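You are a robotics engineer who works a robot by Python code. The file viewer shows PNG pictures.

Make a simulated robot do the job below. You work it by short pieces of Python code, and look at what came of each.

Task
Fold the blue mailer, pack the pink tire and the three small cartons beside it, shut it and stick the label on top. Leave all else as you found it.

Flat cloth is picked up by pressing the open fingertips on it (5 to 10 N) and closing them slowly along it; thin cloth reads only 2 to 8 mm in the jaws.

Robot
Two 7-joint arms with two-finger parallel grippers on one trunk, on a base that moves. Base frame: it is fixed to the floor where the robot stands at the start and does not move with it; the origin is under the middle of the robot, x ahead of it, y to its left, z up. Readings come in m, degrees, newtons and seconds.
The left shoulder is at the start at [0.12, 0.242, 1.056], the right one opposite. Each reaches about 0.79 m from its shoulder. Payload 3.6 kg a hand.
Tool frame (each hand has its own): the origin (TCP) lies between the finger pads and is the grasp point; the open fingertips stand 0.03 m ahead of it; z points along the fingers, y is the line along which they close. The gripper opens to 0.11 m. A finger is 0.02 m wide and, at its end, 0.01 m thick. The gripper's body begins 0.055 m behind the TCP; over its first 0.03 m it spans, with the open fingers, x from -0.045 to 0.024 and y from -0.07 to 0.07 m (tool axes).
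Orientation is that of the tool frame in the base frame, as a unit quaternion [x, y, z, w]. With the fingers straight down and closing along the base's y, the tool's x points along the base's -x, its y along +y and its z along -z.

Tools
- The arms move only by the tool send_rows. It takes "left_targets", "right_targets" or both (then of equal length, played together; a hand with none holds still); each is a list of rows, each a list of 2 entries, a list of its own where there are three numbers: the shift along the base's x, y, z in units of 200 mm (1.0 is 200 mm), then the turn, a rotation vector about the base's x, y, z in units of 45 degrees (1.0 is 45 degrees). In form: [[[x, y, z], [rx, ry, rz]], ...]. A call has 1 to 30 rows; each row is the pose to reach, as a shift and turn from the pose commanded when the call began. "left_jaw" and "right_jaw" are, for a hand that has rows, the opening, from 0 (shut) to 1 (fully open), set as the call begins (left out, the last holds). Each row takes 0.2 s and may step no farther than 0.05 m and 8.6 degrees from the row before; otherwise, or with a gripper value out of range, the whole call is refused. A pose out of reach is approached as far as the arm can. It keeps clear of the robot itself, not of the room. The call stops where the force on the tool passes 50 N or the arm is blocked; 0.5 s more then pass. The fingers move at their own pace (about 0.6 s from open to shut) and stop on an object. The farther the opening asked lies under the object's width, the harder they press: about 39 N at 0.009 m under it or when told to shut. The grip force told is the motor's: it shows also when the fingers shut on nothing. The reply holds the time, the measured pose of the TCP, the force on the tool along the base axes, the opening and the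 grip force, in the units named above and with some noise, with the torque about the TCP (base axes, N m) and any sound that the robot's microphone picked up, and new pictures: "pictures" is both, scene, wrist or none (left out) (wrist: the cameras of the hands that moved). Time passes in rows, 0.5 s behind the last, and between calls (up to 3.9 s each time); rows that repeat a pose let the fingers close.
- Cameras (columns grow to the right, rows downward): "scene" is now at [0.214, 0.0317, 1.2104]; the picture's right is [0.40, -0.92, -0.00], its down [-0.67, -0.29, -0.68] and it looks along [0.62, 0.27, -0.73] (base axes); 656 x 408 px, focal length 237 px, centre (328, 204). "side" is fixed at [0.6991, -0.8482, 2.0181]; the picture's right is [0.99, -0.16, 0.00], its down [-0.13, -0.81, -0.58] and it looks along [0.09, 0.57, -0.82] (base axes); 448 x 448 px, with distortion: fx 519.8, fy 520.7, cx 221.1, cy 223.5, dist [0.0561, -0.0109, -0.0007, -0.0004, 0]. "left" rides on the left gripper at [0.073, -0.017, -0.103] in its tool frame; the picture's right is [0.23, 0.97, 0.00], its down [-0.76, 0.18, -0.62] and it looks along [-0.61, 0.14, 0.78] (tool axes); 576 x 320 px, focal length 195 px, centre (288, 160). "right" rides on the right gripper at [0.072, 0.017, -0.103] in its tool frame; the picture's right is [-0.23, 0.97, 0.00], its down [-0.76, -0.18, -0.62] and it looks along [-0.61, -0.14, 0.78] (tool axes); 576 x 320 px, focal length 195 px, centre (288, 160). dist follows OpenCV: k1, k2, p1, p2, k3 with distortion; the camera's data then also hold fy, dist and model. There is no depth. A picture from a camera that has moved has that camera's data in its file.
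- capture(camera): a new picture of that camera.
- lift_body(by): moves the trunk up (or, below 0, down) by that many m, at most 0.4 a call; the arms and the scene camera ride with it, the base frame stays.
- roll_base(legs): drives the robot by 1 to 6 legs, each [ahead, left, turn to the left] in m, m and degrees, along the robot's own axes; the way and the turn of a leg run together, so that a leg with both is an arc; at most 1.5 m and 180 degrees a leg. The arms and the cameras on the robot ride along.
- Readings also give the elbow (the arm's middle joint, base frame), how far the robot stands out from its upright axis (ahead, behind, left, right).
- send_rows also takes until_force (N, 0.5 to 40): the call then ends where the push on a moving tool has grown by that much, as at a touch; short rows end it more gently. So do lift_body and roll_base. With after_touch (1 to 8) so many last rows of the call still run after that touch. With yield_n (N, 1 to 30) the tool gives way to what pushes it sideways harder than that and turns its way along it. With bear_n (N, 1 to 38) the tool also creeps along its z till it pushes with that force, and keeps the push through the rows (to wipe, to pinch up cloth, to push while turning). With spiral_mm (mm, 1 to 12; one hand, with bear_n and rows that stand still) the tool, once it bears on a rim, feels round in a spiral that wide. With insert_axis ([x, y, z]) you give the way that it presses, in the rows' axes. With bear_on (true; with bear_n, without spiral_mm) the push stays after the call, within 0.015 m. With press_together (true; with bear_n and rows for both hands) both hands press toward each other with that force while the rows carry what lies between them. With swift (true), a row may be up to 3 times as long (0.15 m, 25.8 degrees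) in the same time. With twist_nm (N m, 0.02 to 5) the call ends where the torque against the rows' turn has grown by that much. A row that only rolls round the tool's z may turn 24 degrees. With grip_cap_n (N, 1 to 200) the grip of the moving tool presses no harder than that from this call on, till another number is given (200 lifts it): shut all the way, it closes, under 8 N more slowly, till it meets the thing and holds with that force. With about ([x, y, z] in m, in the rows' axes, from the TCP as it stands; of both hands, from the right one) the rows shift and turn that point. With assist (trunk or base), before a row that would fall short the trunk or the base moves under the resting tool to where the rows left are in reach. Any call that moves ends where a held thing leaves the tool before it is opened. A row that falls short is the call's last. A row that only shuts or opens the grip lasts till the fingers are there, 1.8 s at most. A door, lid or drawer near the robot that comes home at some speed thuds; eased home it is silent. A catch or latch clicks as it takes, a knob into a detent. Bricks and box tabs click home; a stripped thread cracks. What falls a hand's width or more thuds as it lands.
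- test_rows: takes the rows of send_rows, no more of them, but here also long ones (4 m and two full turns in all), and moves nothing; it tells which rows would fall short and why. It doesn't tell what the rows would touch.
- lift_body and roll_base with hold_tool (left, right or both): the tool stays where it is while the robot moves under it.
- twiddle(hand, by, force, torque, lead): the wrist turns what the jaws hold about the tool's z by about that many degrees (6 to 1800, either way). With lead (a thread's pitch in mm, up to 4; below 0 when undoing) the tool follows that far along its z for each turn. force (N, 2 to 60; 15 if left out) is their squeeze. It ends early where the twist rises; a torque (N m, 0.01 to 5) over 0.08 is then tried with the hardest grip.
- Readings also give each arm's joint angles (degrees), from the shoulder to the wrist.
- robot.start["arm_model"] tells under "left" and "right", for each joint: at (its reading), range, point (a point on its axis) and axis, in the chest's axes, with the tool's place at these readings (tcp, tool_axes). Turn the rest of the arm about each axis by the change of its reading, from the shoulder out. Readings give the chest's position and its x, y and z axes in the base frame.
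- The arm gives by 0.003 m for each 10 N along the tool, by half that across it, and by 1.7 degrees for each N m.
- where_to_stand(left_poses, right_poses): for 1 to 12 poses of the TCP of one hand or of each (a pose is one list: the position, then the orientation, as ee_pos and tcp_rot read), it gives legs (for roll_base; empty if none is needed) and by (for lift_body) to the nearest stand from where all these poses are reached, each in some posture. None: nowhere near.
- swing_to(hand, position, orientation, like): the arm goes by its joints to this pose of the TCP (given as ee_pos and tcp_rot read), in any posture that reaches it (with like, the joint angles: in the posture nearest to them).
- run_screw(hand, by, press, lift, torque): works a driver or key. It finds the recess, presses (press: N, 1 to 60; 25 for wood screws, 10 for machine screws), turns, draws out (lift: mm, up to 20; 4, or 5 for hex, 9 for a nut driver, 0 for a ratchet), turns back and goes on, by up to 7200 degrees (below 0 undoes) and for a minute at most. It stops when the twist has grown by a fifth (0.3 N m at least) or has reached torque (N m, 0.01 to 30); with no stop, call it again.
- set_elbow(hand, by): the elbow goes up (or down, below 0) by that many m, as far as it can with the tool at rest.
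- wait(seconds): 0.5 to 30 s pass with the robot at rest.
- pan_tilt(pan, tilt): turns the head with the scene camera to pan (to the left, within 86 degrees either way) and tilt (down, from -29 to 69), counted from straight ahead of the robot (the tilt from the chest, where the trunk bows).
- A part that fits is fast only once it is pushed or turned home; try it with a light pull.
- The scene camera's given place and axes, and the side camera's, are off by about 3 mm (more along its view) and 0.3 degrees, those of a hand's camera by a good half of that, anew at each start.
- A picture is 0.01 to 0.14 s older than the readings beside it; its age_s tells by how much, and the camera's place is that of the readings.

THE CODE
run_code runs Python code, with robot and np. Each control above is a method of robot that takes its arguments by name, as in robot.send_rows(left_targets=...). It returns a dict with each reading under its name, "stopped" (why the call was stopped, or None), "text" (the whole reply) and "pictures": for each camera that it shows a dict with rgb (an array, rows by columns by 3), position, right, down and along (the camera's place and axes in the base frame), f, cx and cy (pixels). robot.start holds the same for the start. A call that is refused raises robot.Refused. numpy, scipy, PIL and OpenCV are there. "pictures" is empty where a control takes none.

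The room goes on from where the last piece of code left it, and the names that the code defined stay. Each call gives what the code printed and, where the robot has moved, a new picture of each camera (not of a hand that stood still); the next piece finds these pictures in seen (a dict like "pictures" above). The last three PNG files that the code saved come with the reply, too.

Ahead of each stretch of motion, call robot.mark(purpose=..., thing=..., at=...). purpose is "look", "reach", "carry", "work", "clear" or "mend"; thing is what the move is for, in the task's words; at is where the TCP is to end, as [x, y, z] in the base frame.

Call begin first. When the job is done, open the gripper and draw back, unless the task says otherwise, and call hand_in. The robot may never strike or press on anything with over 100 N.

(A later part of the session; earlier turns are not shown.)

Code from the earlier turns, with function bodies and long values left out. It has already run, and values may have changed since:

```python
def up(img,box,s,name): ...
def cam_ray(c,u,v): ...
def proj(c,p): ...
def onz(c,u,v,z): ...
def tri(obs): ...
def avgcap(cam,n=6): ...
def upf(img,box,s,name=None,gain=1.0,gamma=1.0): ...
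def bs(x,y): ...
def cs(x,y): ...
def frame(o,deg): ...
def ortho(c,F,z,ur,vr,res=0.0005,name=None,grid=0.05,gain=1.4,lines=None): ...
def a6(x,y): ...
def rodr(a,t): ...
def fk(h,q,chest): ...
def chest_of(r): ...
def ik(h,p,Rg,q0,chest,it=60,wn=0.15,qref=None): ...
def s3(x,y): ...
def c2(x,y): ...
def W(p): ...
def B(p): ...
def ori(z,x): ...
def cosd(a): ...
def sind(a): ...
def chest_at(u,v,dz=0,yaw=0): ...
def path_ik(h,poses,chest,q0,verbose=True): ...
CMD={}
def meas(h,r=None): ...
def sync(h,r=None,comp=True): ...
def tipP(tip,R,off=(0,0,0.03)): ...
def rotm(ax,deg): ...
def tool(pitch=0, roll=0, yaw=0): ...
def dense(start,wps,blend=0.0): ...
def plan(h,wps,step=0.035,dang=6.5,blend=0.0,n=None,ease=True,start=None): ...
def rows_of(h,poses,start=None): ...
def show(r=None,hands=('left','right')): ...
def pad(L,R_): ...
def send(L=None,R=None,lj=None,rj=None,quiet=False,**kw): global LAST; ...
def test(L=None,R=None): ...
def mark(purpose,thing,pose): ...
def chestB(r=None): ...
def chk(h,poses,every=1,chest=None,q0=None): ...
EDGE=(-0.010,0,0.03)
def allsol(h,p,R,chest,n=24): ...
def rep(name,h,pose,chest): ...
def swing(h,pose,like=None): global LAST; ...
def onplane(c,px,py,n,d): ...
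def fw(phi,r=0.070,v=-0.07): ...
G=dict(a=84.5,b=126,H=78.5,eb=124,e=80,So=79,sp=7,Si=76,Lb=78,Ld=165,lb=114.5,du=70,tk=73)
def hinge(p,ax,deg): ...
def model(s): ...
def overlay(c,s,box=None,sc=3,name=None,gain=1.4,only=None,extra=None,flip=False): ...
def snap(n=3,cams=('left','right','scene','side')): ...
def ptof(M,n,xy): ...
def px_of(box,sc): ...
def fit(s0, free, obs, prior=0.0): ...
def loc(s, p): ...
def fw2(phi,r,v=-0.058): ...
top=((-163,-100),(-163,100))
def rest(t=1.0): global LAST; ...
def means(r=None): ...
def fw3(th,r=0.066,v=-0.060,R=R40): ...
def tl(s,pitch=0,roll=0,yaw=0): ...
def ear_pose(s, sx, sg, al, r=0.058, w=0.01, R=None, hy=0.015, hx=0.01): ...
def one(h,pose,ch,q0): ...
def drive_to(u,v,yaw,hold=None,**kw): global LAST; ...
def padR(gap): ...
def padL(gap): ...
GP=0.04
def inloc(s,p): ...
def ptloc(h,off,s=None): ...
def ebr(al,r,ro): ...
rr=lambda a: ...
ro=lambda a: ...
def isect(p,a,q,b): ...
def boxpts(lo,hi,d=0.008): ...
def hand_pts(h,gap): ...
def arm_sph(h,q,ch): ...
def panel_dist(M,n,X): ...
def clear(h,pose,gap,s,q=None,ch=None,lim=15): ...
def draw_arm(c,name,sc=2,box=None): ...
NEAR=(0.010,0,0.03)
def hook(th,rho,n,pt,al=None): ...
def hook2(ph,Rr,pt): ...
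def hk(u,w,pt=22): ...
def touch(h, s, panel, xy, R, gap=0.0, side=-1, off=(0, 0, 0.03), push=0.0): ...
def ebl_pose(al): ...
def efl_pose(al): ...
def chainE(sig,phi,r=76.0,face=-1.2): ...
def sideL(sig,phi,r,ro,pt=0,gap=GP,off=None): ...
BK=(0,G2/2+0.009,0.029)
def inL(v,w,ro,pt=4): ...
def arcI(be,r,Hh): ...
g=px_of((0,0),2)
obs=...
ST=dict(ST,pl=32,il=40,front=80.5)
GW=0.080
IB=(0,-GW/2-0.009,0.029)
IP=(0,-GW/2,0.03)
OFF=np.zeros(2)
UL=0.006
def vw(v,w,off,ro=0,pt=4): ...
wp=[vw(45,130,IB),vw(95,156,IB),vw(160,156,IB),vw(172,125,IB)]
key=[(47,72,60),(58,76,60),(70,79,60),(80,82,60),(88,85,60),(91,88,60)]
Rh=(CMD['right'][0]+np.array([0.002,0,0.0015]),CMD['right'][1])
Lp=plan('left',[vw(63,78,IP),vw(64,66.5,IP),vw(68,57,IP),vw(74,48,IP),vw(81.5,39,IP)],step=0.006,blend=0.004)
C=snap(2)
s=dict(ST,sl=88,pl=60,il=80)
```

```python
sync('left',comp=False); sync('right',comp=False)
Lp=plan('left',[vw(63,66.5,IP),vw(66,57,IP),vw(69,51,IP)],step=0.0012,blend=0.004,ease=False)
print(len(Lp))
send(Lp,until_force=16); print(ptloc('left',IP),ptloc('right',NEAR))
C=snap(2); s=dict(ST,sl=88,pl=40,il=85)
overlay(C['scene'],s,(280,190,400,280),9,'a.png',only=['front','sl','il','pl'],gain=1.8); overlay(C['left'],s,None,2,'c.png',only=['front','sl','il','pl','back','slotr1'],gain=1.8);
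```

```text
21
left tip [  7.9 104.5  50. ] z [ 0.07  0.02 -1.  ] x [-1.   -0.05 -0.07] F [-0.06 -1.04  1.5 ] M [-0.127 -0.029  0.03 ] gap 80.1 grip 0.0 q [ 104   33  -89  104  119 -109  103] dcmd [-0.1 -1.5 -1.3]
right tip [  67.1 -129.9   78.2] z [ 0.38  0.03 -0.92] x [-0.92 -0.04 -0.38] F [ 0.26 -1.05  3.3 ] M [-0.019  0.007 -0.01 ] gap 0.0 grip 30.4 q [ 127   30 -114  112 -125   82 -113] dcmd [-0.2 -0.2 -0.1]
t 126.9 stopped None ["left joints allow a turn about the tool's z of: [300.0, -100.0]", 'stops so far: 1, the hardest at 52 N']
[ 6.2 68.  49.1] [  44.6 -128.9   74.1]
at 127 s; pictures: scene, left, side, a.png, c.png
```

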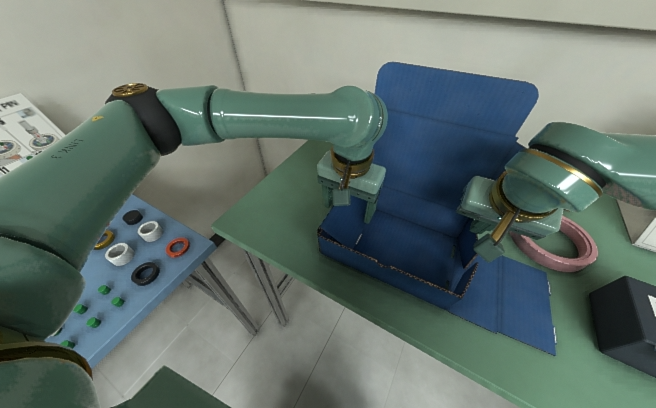

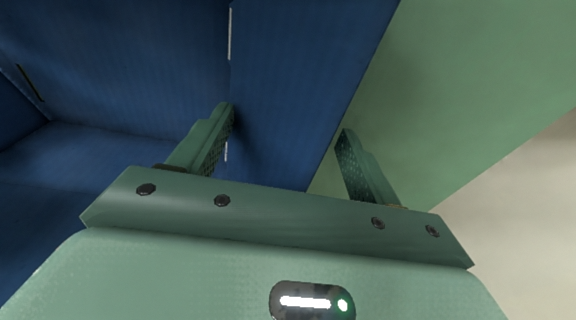

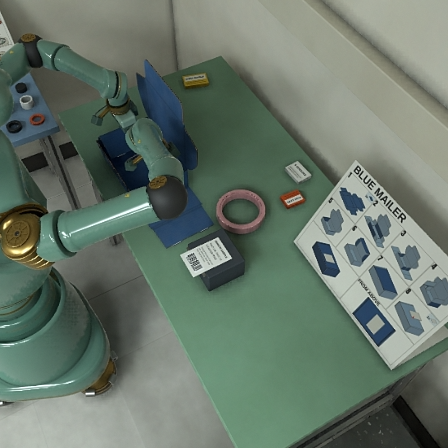

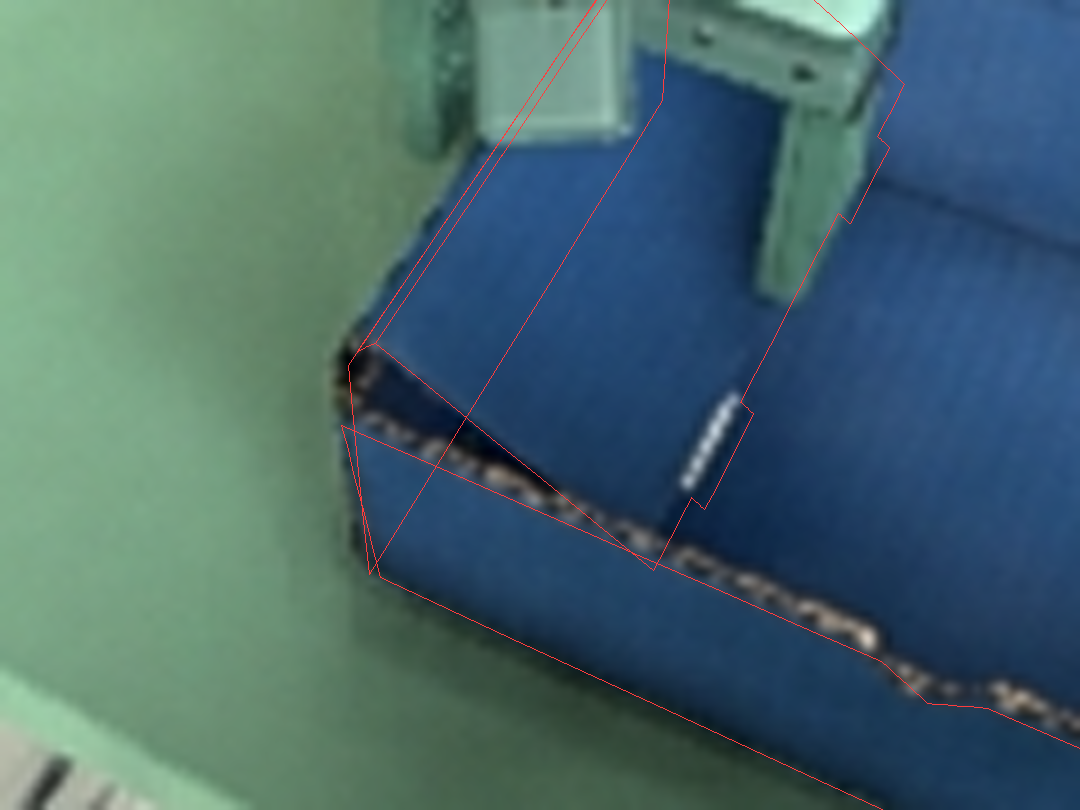

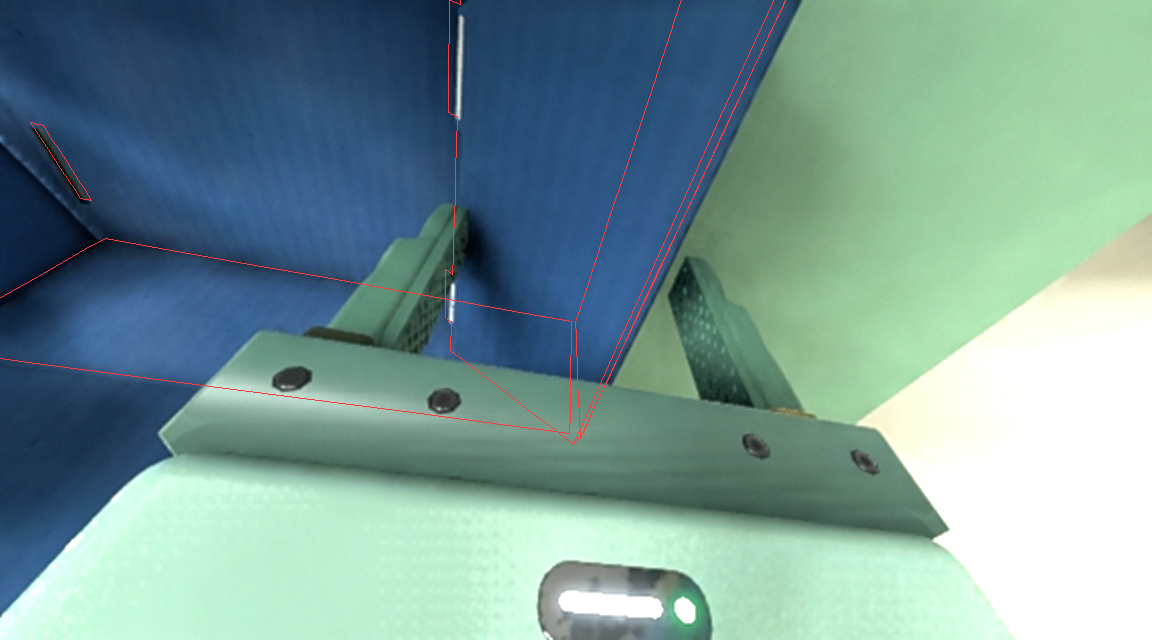

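```python
import inspect
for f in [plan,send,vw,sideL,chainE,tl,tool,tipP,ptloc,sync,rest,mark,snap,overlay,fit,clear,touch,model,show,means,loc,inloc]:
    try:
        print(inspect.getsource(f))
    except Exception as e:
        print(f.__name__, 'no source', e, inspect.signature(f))
print(ST)
print(IP,IB,EDGE,NEAR,BK,GP,GW,UL,OFF)
```

```text
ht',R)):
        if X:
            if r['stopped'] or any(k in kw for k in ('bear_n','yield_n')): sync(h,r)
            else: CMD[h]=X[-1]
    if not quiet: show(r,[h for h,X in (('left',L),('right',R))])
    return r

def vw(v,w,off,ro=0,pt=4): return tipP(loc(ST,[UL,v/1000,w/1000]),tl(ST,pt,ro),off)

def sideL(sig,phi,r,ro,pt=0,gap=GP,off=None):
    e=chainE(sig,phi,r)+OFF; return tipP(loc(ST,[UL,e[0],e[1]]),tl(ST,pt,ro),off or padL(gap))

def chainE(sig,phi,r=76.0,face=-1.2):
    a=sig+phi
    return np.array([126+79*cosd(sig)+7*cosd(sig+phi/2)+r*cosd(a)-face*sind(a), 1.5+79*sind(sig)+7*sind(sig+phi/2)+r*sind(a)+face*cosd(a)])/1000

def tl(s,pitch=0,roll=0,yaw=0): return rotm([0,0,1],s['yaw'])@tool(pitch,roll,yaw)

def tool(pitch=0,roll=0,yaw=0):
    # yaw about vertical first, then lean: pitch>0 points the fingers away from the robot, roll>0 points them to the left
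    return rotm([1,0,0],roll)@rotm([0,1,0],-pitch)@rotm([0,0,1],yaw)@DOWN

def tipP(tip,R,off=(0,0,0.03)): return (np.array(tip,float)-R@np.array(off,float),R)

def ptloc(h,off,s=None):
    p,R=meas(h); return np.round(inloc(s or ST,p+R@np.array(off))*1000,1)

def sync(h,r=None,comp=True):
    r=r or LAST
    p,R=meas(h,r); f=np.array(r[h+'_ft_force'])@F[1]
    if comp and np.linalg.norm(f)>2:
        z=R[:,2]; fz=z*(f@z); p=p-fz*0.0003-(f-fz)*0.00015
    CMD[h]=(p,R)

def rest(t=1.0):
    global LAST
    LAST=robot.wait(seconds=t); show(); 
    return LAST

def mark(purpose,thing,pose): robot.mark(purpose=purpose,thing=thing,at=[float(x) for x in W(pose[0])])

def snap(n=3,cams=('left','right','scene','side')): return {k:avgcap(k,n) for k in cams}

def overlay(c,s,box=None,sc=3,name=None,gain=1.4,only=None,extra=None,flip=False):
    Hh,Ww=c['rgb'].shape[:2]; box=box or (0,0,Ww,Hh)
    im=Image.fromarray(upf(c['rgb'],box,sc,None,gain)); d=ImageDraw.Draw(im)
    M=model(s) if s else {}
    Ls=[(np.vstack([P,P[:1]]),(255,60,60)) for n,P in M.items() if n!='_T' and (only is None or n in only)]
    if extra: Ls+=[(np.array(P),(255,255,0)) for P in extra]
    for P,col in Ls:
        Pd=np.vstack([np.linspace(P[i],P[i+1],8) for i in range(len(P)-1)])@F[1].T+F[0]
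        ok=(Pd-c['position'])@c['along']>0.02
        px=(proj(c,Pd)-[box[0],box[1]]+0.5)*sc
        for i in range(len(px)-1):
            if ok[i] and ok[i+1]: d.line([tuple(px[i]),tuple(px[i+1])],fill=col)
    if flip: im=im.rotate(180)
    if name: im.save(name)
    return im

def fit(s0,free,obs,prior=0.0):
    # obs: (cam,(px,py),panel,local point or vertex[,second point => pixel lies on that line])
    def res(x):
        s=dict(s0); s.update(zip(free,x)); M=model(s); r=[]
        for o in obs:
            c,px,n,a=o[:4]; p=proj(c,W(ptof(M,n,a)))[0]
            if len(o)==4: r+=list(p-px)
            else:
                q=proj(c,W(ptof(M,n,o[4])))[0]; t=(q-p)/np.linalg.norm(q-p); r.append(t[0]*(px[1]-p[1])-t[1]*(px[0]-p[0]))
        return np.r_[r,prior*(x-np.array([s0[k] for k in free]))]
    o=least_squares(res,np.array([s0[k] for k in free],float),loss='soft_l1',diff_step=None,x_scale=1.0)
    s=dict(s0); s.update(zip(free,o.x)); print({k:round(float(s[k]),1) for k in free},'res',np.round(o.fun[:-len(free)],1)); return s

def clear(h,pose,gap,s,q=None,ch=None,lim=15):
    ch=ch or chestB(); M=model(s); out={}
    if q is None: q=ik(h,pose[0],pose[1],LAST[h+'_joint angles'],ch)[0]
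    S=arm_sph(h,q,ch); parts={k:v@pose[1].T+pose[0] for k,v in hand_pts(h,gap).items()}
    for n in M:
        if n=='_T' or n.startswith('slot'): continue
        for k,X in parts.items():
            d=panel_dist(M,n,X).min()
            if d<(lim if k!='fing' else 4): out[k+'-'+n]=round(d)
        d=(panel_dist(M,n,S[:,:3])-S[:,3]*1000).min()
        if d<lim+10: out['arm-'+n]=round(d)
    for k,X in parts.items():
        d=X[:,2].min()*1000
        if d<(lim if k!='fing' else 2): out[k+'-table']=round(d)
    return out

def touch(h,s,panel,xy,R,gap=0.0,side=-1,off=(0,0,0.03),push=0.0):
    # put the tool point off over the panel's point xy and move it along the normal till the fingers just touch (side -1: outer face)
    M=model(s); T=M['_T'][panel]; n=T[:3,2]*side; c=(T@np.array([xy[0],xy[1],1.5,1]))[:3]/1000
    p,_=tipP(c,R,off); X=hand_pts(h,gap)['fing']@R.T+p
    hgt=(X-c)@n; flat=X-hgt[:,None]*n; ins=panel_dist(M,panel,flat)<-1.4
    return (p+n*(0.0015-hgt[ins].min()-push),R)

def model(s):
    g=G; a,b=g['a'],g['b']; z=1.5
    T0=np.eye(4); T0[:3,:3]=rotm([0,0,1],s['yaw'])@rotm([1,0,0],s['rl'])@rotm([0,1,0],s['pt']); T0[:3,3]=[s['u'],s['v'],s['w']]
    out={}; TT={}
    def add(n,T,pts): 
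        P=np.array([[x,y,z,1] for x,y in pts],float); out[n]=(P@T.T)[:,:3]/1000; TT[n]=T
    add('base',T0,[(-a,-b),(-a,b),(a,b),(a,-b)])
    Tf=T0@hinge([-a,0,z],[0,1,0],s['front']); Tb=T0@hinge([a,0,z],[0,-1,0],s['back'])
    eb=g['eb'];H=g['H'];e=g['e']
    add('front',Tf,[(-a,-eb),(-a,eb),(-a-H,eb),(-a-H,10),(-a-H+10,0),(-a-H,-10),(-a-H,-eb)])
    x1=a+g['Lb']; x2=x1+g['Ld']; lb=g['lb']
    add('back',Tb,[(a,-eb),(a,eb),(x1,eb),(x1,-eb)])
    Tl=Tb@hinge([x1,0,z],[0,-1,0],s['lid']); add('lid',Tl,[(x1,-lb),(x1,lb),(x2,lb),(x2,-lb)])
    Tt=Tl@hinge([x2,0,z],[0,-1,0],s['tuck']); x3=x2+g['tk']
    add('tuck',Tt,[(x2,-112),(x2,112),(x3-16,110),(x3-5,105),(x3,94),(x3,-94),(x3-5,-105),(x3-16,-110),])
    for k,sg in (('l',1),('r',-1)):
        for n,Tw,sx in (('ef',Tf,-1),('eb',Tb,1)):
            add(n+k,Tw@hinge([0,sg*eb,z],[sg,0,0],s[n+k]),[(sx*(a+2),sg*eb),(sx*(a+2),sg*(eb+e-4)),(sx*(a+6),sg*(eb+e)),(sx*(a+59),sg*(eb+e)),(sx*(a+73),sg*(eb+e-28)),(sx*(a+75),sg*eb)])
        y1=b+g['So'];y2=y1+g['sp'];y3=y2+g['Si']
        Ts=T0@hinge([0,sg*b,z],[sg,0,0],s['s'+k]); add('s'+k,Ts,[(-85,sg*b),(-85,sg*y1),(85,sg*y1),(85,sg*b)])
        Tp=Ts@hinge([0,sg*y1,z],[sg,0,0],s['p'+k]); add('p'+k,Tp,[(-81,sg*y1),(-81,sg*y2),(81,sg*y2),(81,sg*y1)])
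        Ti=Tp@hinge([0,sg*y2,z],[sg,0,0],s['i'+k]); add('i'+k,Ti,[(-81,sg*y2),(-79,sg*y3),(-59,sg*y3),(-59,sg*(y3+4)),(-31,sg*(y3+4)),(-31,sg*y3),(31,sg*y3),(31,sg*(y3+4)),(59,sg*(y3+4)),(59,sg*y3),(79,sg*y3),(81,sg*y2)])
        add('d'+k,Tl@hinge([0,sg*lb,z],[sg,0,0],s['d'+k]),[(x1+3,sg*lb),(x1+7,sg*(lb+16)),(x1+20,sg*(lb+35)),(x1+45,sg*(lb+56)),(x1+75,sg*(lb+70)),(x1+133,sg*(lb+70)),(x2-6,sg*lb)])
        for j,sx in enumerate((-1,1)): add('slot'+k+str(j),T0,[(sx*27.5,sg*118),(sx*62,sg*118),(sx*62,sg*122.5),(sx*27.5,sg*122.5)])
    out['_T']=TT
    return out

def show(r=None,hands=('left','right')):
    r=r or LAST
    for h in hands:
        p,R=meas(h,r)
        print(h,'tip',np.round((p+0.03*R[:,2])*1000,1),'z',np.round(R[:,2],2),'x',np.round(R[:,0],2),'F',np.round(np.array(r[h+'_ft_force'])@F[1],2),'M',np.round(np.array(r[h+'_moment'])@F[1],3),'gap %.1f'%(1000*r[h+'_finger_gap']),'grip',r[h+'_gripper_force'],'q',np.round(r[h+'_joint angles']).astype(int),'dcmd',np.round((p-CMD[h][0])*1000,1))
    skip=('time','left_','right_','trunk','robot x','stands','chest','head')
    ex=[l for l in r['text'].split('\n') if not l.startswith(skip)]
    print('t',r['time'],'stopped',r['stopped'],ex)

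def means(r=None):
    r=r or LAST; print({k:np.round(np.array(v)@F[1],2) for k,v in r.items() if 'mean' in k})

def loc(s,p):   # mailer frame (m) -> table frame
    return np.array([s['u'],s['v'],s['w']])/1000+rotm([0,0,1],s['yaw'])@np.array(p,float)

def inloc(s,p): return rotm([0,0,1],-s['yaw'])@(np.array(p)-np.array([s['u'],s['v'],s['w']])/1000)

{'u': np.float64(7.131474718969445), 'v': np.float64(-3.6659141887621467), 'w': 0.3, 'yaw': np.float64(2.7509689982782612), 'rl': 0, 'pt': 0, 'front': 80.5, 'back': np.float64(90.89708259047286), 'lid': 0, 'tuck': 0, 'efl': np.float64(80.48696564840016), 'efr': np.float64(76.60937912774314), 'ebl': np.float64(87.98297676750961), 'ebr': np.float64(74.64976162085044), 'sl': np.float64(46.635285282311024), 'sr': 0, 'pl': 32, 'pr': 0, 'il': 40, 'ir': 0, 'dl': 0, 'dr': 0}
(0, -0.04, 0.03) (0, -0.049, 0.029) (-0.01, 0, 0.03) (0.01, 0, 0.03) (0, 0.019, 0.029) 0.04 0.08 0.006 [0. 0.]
at 127 s; pictures: none, as the robot has not moved
```

```python
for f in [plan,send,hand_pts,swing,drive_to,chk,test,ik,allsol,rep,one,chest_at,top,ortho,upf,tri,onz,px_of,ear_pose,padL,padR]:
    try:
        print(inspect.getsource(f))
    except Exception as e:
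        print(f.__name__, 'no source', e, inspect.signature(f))
print(G)
show()
```

```text
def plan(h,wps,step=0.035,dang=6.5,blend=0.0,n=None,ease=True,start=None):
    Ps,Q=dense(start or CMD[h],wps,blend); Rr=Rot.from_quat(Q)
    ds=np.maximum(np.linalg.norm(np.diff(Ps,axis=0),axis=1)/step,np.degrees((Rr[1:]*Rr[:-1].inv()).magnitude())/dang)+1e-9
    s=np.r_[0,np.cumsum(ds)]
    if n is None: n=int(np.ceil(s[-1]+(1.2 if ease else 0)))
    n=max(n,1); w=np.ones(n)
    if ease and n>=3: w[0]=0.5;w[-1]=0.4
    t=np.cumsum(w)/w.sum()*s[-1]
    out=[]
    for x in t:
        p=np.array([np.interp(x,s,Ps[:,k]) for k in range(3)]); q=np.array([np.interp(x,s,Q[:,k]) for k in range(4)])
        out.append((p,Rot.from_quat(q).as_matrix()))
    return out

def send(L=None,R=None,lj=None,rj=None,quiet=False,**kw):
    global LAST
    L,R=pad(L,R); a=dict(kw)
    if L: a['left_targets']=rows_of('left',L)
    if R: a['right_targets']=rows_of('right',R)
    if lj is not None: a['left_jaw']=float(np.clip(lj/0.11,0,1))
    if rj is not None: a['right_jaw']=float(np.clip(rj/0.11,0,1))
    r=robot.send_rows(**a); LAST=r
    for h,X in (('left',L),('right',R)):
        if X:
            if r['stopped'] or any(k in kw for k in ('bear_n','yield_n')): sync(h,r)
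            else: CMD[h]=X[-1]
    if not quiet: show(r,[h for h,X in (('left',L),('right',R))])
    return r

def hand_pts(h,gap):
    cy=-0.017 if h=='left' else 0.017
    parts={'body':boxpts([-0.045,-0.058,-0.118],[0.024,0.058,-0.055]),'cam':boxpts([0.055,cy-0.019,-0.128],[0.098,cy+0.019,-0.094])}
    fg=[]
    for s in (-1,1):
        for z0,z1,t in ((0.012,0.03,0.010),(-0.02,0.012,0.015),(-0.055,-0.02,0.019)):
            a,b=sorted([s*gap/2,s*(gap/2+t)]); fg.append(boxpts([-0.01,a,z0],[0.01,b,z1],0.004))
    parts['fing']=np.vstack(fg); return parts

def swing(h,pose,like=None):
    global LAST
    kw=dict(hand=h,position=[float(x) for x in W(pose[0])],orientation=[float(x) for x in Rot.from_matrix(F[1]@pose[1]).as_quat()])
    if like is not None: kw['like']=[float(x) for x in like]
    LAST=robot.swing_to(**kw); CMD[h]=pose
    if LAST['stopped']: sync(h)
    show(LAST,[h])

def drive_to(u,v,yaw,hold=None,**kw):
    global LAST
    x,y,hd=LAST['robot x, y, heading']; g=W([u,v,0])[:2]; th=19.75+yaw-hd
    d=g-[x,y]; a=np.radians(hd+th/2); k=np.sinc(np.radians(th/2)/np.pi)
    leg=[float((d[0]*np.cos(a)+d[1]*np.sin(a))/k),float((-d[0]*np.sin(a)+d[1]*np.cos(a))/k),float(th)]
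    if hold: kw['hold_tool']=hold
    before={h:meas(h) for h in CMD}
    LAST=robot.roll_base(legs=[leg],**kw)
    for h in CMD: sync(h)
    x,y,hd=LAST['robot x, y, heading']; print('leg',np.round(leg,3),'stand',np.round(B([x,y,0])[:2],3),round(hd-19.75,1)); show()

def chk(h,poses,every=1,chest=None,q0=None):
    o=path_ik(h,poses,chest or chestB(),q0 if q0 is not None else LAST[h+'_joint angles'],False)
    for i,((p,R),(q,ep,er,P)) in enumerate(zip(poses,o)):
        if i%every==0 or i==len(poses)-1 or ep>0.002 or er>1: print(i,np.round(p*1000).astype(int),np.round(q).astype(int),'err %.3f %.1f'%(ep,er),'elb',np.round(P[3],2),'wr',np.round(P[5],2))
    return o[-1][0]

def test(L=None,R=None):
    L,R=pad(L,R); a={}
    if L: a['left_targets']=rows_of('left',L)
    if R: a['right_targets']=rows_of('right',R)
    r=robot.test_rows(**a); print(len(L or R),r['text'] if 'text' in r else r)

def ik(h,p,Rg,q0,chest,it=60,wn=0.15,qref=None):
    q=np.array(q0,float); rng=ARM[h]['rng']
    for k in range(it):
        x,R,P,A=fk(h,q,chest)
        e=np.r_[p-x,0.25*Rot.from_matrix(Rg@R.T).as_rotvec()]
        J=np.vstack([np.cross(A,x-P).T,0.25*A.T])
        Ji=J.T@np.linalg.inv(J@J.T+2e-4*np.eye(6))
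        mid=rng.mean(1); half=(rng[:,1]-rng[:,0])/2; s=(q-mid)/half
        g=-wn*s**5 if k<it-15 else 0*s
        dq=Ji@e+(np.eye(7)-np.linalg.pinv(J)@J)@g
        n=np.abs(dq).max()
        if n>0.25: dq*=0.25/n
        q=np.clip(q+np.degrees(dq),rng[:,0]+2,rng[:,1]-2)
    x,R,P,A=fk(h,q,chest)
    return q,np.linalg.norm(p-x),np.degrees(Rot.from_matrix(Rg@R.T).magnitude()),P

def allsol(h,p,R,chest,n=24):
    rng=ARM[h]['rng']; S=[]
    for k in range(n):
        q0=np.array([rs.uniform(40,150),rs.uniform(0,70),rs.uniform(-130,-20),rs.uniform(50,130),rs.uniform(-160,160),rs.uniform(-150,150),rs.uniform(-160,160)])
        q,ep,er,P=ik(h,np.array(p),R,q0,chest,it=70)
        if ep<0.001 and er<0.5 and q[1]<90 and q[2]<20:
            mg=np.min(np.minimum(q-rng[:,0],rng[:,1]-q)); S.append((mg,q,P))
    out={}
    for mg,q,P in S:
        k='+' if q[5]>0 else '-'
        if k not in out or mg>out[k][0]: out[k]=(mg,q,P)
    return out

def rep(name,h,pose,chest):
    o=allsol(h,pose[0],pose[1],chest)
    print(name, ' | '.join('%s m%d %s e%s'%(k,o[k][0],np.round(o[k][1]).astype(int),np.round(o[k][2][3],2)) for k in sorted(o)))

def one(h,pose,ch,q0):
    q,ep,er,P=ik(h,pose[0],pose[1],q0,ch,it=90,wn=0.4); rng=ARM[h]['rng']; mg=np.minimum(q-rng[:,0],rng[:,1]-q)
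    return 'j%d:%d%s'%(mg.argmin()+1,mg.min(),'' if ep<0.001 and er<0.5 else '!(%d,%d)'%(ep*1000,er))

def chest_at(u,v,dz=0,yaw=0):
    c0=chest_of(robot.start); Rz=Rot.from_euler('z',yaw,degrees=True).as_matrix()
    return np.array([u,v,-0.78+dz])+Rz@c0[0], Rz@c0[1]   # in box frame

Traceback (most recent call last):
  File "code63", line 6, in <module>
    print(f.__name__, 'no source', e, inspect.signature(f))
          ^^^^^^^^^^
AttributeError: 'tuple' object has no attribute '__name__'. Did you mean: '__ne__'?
at 127 s; pictures: none, as the robot has not moved
```

```python
C=snap()
S=dict(ST); S.update(sl=87,pl=40,il=85,back=88)
overlay(C['left'],S,None,2,'a.png',only=['sl','pl','il','ebl','efl','slotl0','slotl1','base'])
overlay(C['scene'],None,(150,60,500,330),3,'b.png')
overlay(C['side'],None,(60,40,400,330),3,'c.png')
```

```text
at 127 s; pictures: a.png, b.png, c.png
```

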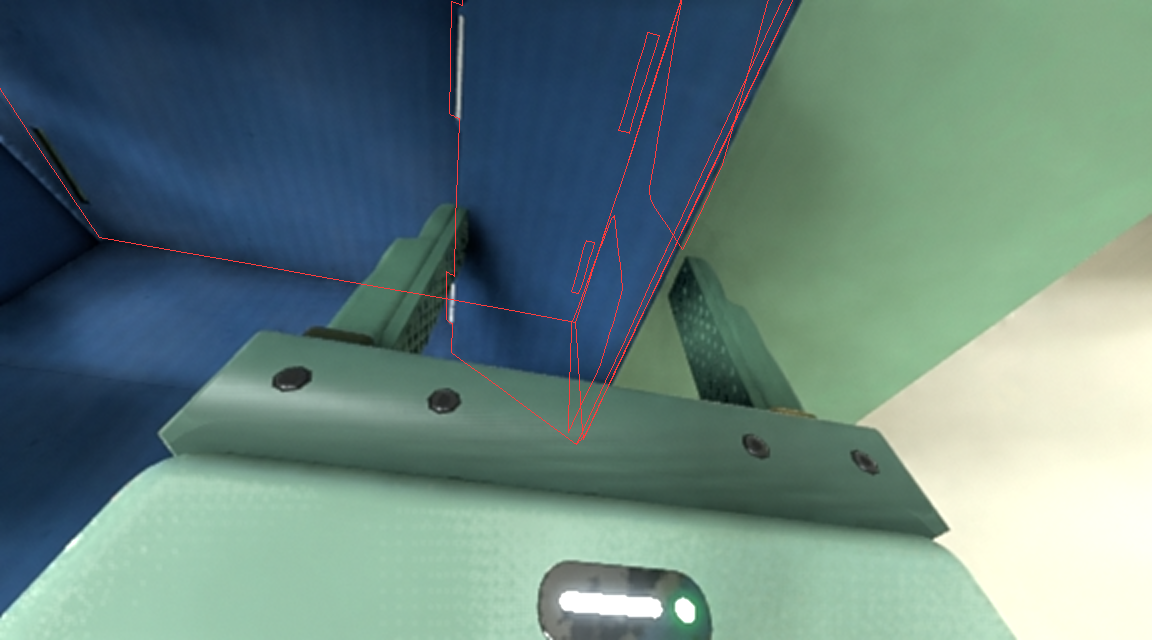

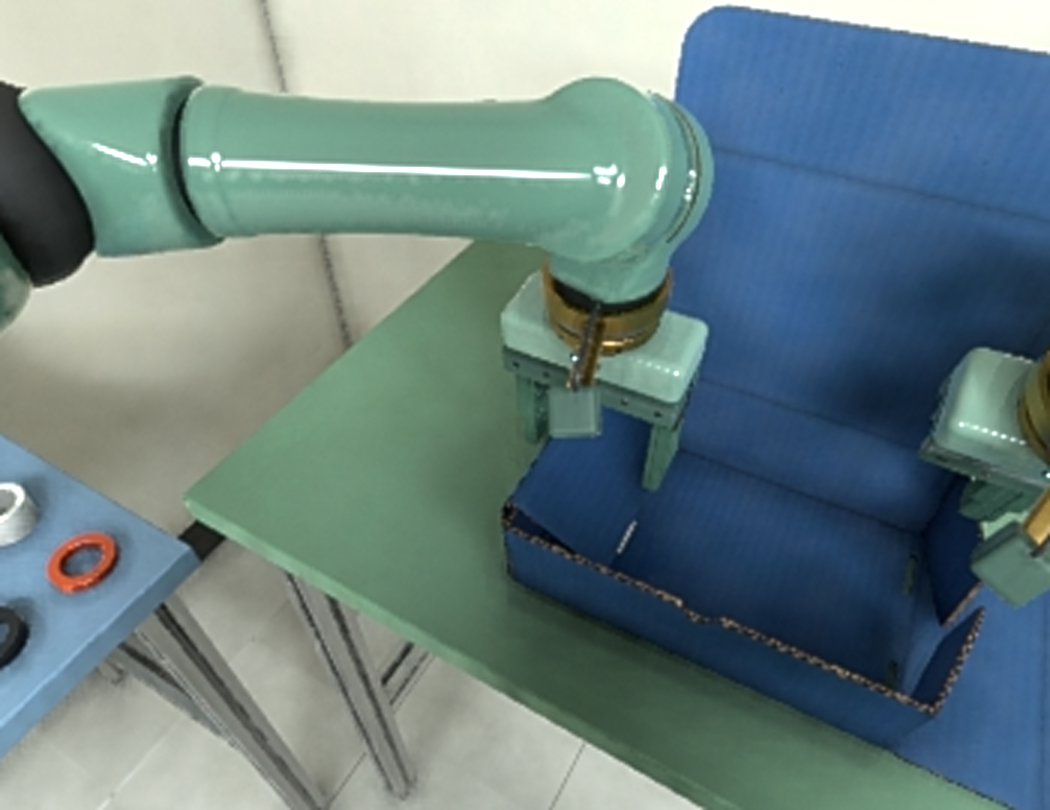

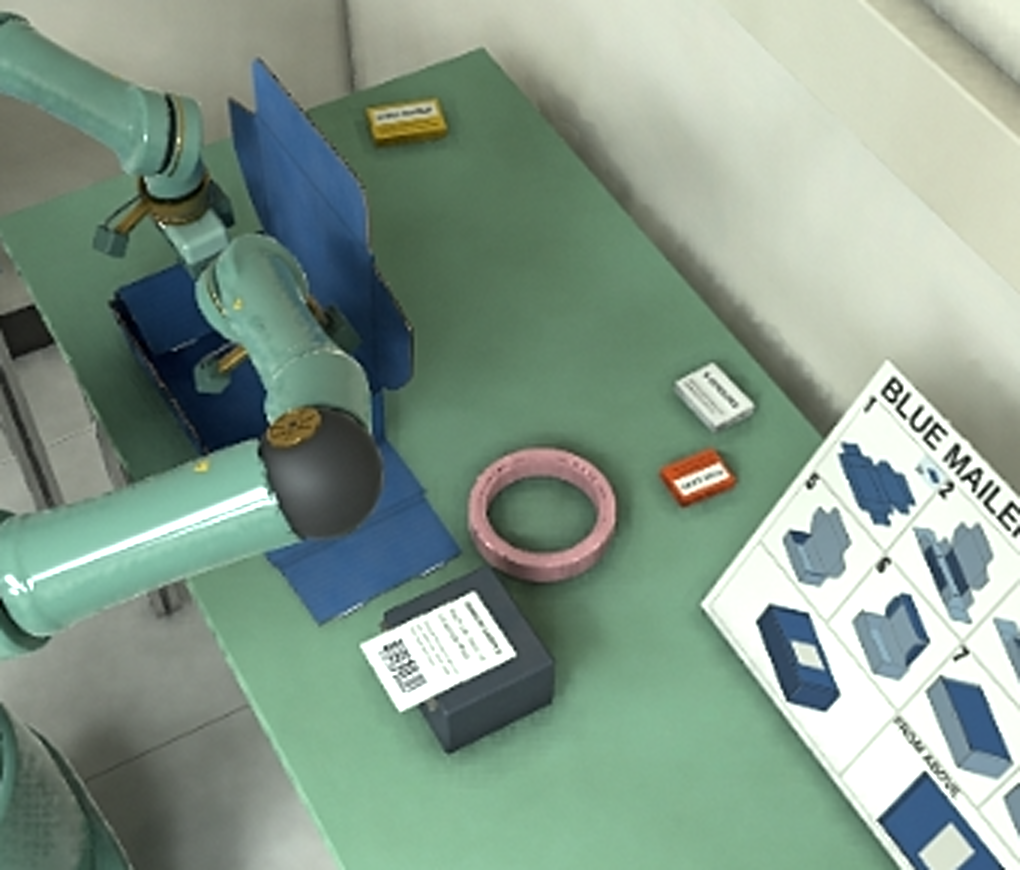

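```python
print(ptloc('left',IP), ptloc('left',(0,0,0.03)))
TIP=(0,0,0.03)
tgt=vw(108,45,TIP)
print(np.round((tgt[0]-CMD['left'][0])*1000,1))
mark('work','fold the mailer\'s left inner wall',tgt)
L=plan('left',[tgt],n=8,ease=False)
r=send(L,None,lj=0.044,grip_cap_n=15)
print(ptloc('left',TIP))
```

```text
[ 6.2 68.  49.1] [  6.  108.   49.7]
[ 0. -1. -6.]
left tip [  7.3 103.9  43.3] z [ 0.07  0.02 -1.  ] x [-1.   -0.05 -0.07] F [0.27 3.41 2.8 ] M [-0.04   0.036 -0.04 ] gap 44.4 grip 2.7 q [ 103   33  -89  104  118 -108  102] dcmd [-0.6 -1.1 -2. ]
right tip [  67.4 -129.4   79.7] z [ 0.38  0.02 -0.92] x [-0.92 -0.04 -0.39] F [-0.58 -0.43  5.4 ] M [-0.038 -0.018 -0.01 ] gap 0.0 grip 30.5 q [ 127   30 -114  112 -125   82 -113] dcmd [0.  0.4 1.4]
t 130.5 stopped None ["left joints allow a turn about the tool's z of: [300.0, -100.0]", 'stops so far: 1, the hardest at 52 N']
[  5.3 107.4  43. ]
at 131 s; pictures: scene, left, side
```

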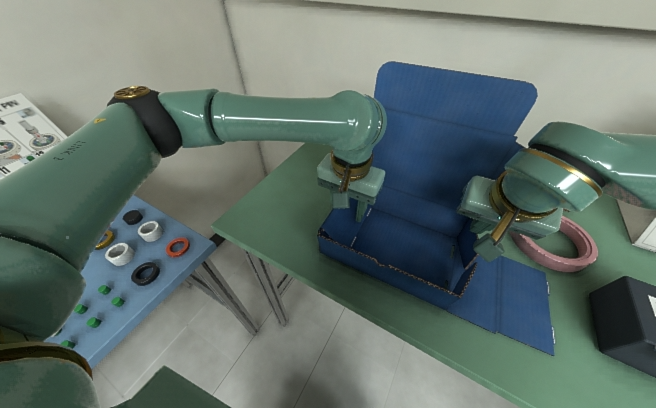

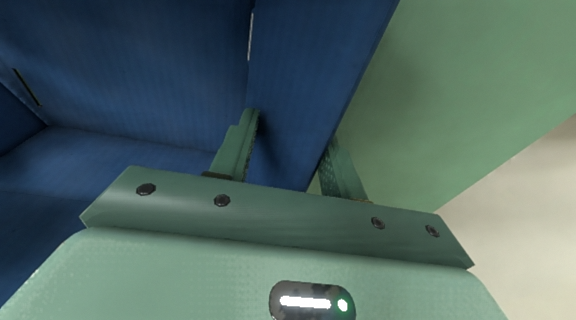

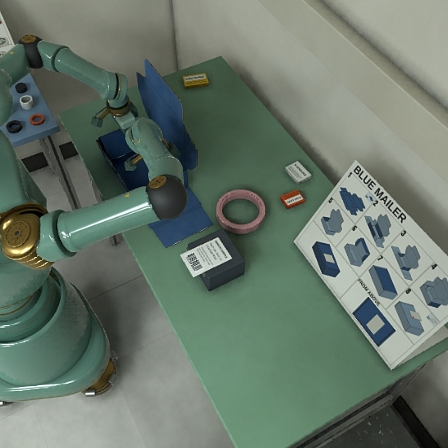

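```python
C=snap(3,('left','scene'))
S=dict(ST); S.update(sl=89,pl=52,il=88,back=88)
overlay(C['left'],S,(130,0,450,220),4,'a.png',only=['sl','pl','il','ebl','efl','slotl0','slotl1','base'])
overlay(C['scene'],S,(300,150,500,320),5,'b.png',only=['sl','pl','il','front','base'])
```

```text
at 131 s; pictures: a.png, b.png
```

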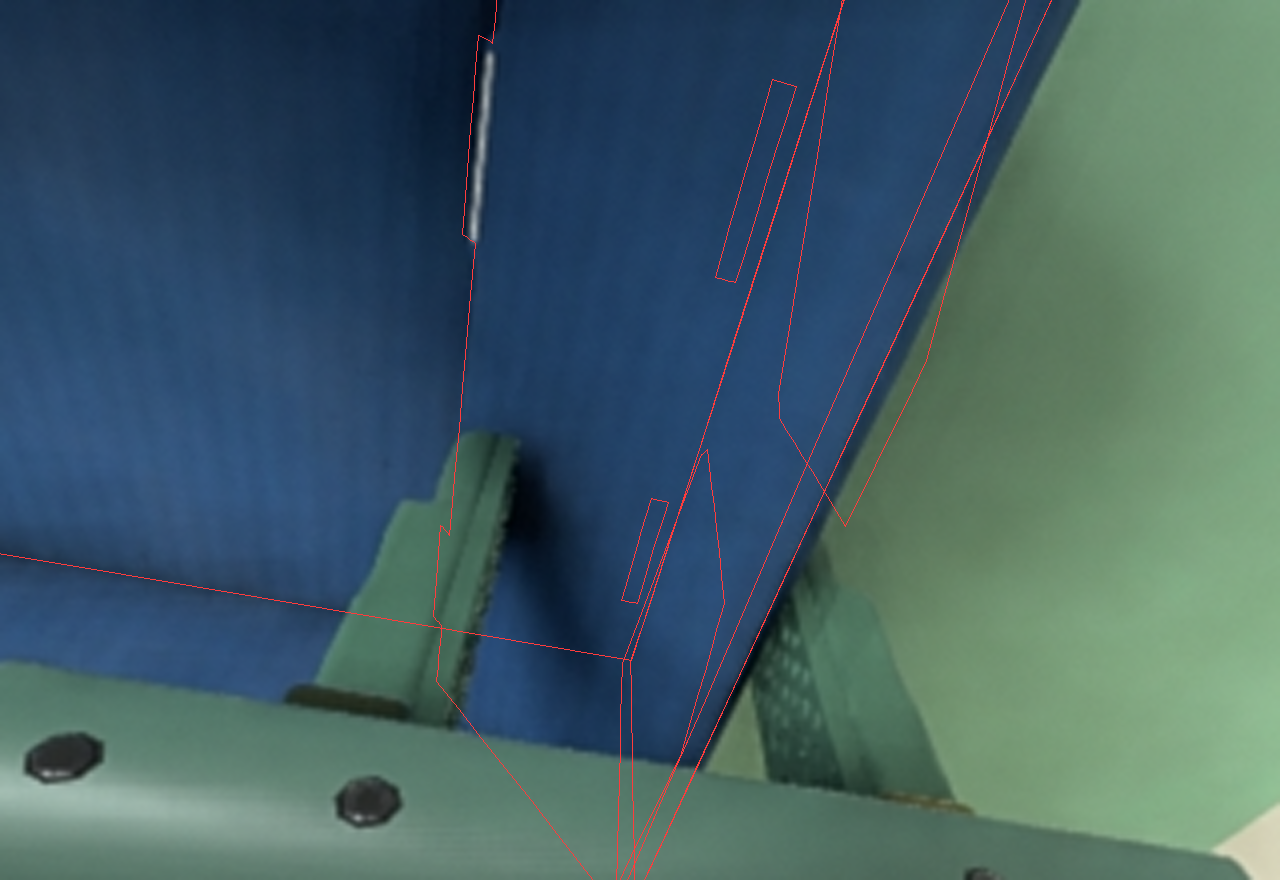

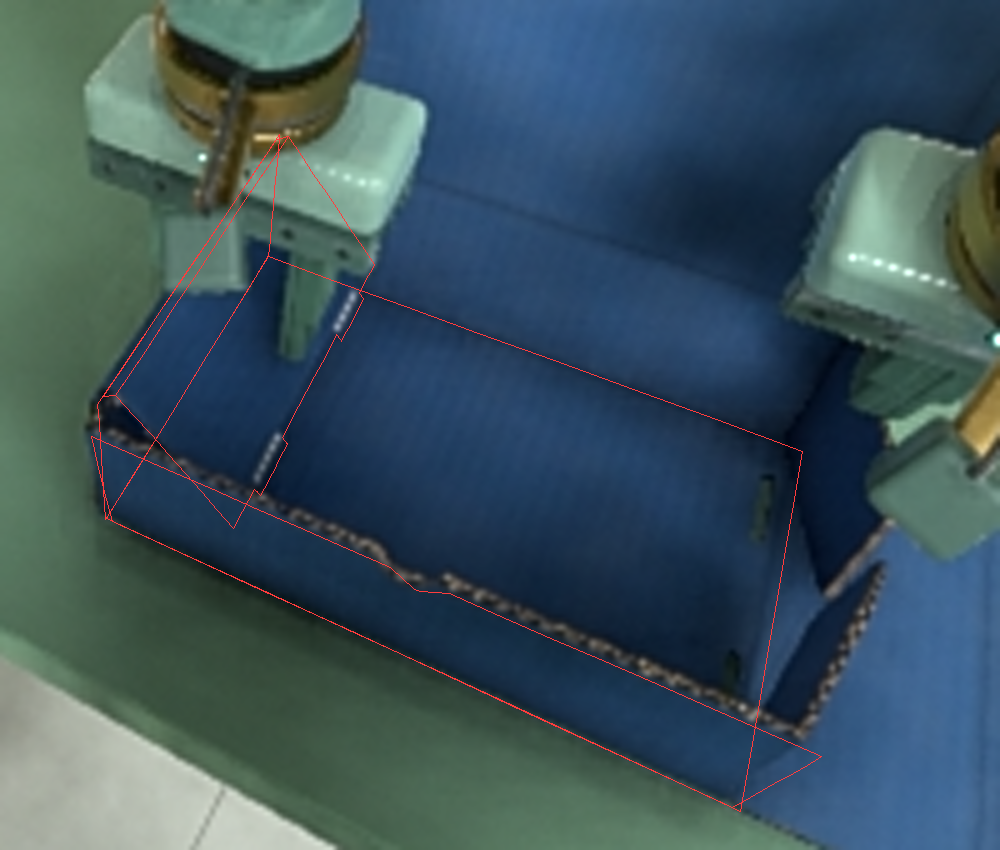

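```python
t1=vw(119,36,TIP)
mark('work','fold the mailer\'s left inner wall',vw(121.5,32,TIP))
r=send(plan('left',[t1],n=5,ease=False),None,lj=0.028,grip_cap_n=15)
print(ptloc('left',TIP))
```

```text
left tip [  8.7 110.6  37.1] z [ 0.07  0.   -1.  ] x [-1.   -0.05 -0.07] F [-0.25 -3.95  8.  ] M [-0.396 -0.007  0.05 ] gap 29.6 grip 5.8 q [ 102   34  -88  105  117 -107  100] dcmd [ 1.2 -4.9  0.8]
right tip [  67.5 -130.1   78.7] z [ 0.39  0.03 -0.92] x [-0.92 -0.03 -0.39] F [ 1.04 -0.06  4.2 ] M [-0.029 -0.021  0.04 ] gap 0.0 grip 30.5 q [ 127   30 -114  112 -125   82 -113] dcmd [ 0.1 -0.3  0.4]
t 131.8 stopped None ["left joints allow a turn about the tool's z of: [300.0, -100.0]", 'stops so far: 1, the hardest at 52 N']
[  7.  114.1  36.8]
at 132 s; pictures: scene, left, side
```

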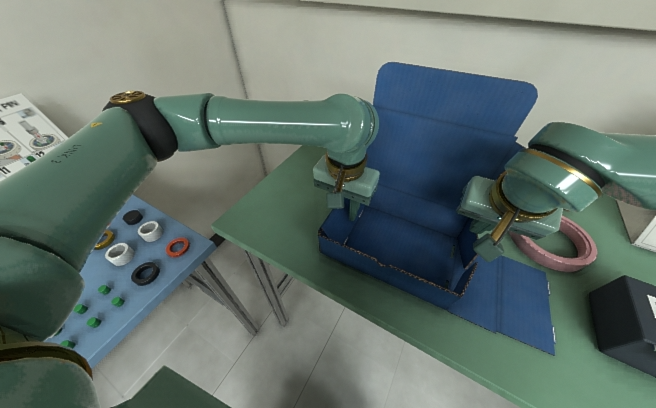

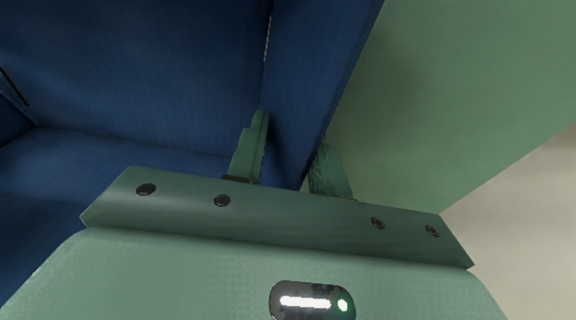

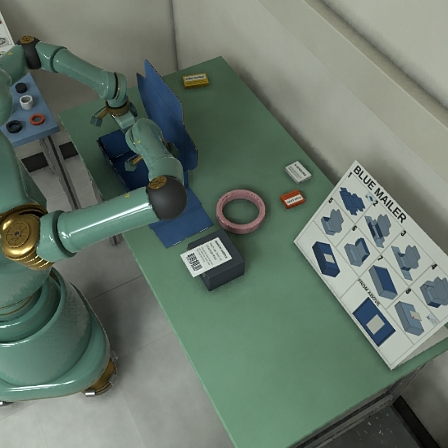

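```python
C=snap(3,('left','scene','right'))
S=dict(ST); S.update(sl=89,pl=65,il=88,back=88,front=87)
overlay(C['left'],S,(130,0,450,220),4,'a.png',only=['sl','pl','il','slotl0','slotl1','base'])
overlay(C['scene'],S,(300,150,500,320),5,'b.png',only=['sl','pl','il','front','base'])
overlay(C['right'],S,None,2,'c.png',only=['sl','pl','il','front','base','slotl0','slotl1','slotr0','slotr1'],gain=1.8)
```

```text
at 132 s; pictures: a.png, b.png, c.png
```

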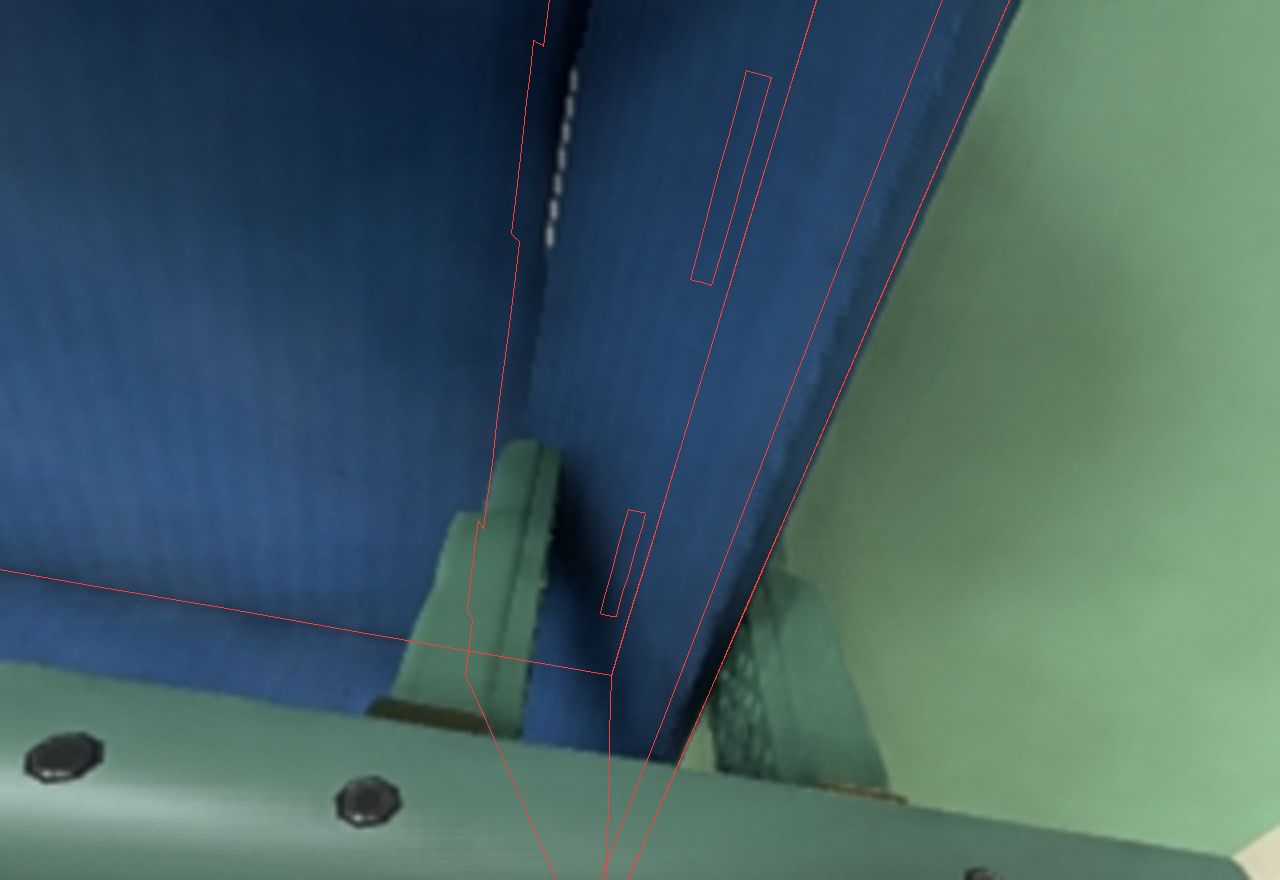

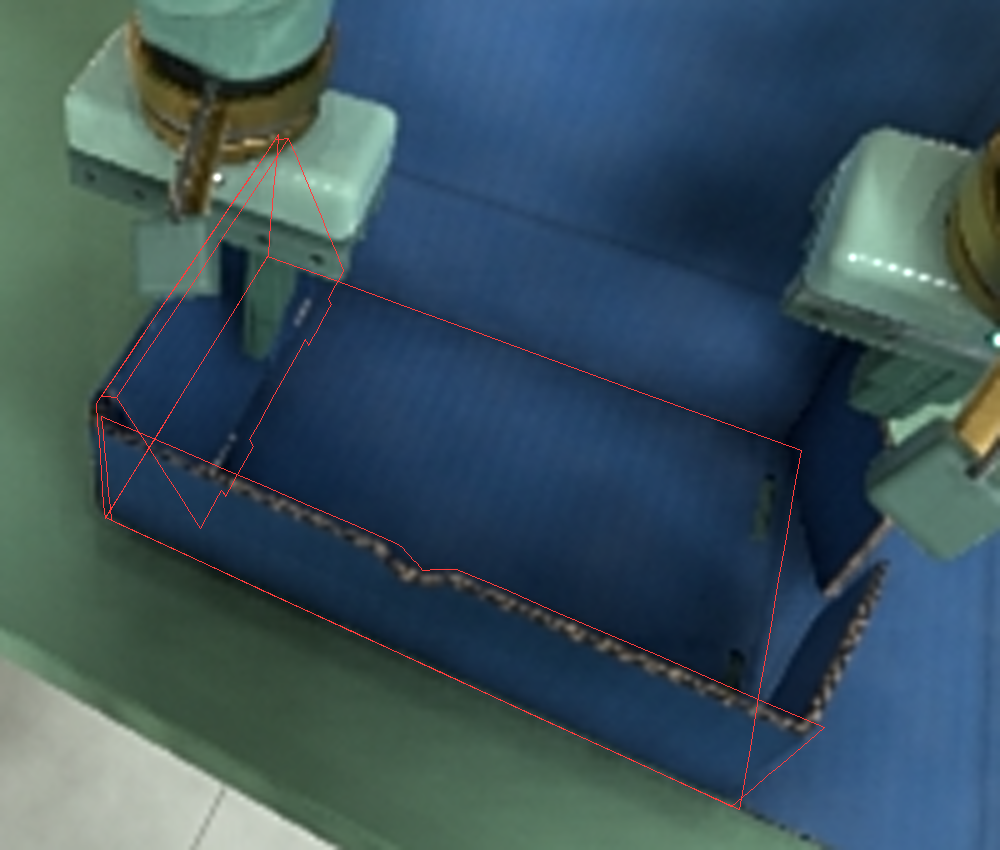

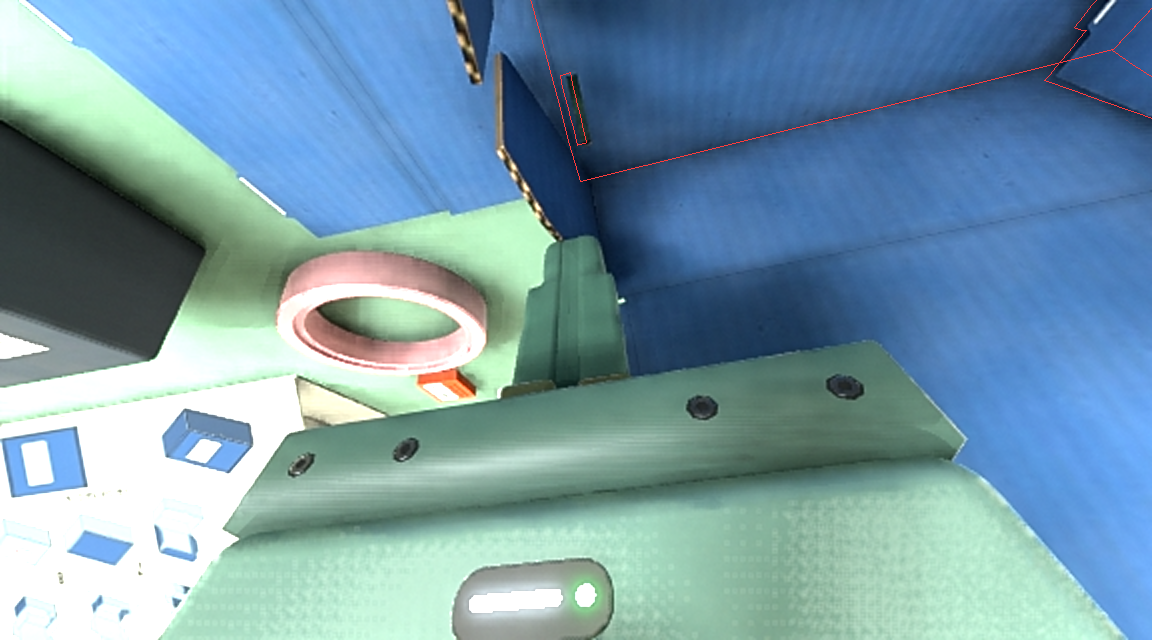

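```python
t1=vw(123,36,TIP)
r=send(plan('left',[t1],n=3,ease=False)+[t1]*3,None,lj=0.0,grip_cap_n=20)
print(ptloc('left',TIP))
```

```text
left tip [  6.1 119.4  35.2] z [ 0.07  0.01 -1.  ] x [-1.   -0.05 -0.07] F [-0.84  2.11  1.2 ] M [-0.228  0.135 -0.06 ] gap 10.5 grip 13.2 q [ 102   35  -89  105  116 -107  100] dcmd [-1.3 -0.3 -1.1]
right tip [  68.  -128.4   80.3] z [ 0.38  0.02 -0.92] x [-0.92 -0.03 -0.39] F [-0.36 -0.4   3.8 ] M [ 0.001  0.032 -0.03 ] gap 0.0 grip 30.1 q [ 127   30 -114  112 -125   82 -113] dcmd [0.7 1.4 2. ]
t 134.1 stopped None ["left joints allow a turn about the tool's z of: [300.0, -100.0]", 'stops so far: 1, the hardest at 52 N']
[  4.9 123.   34.9]
at 134 s; pictures: scene, left, side
```

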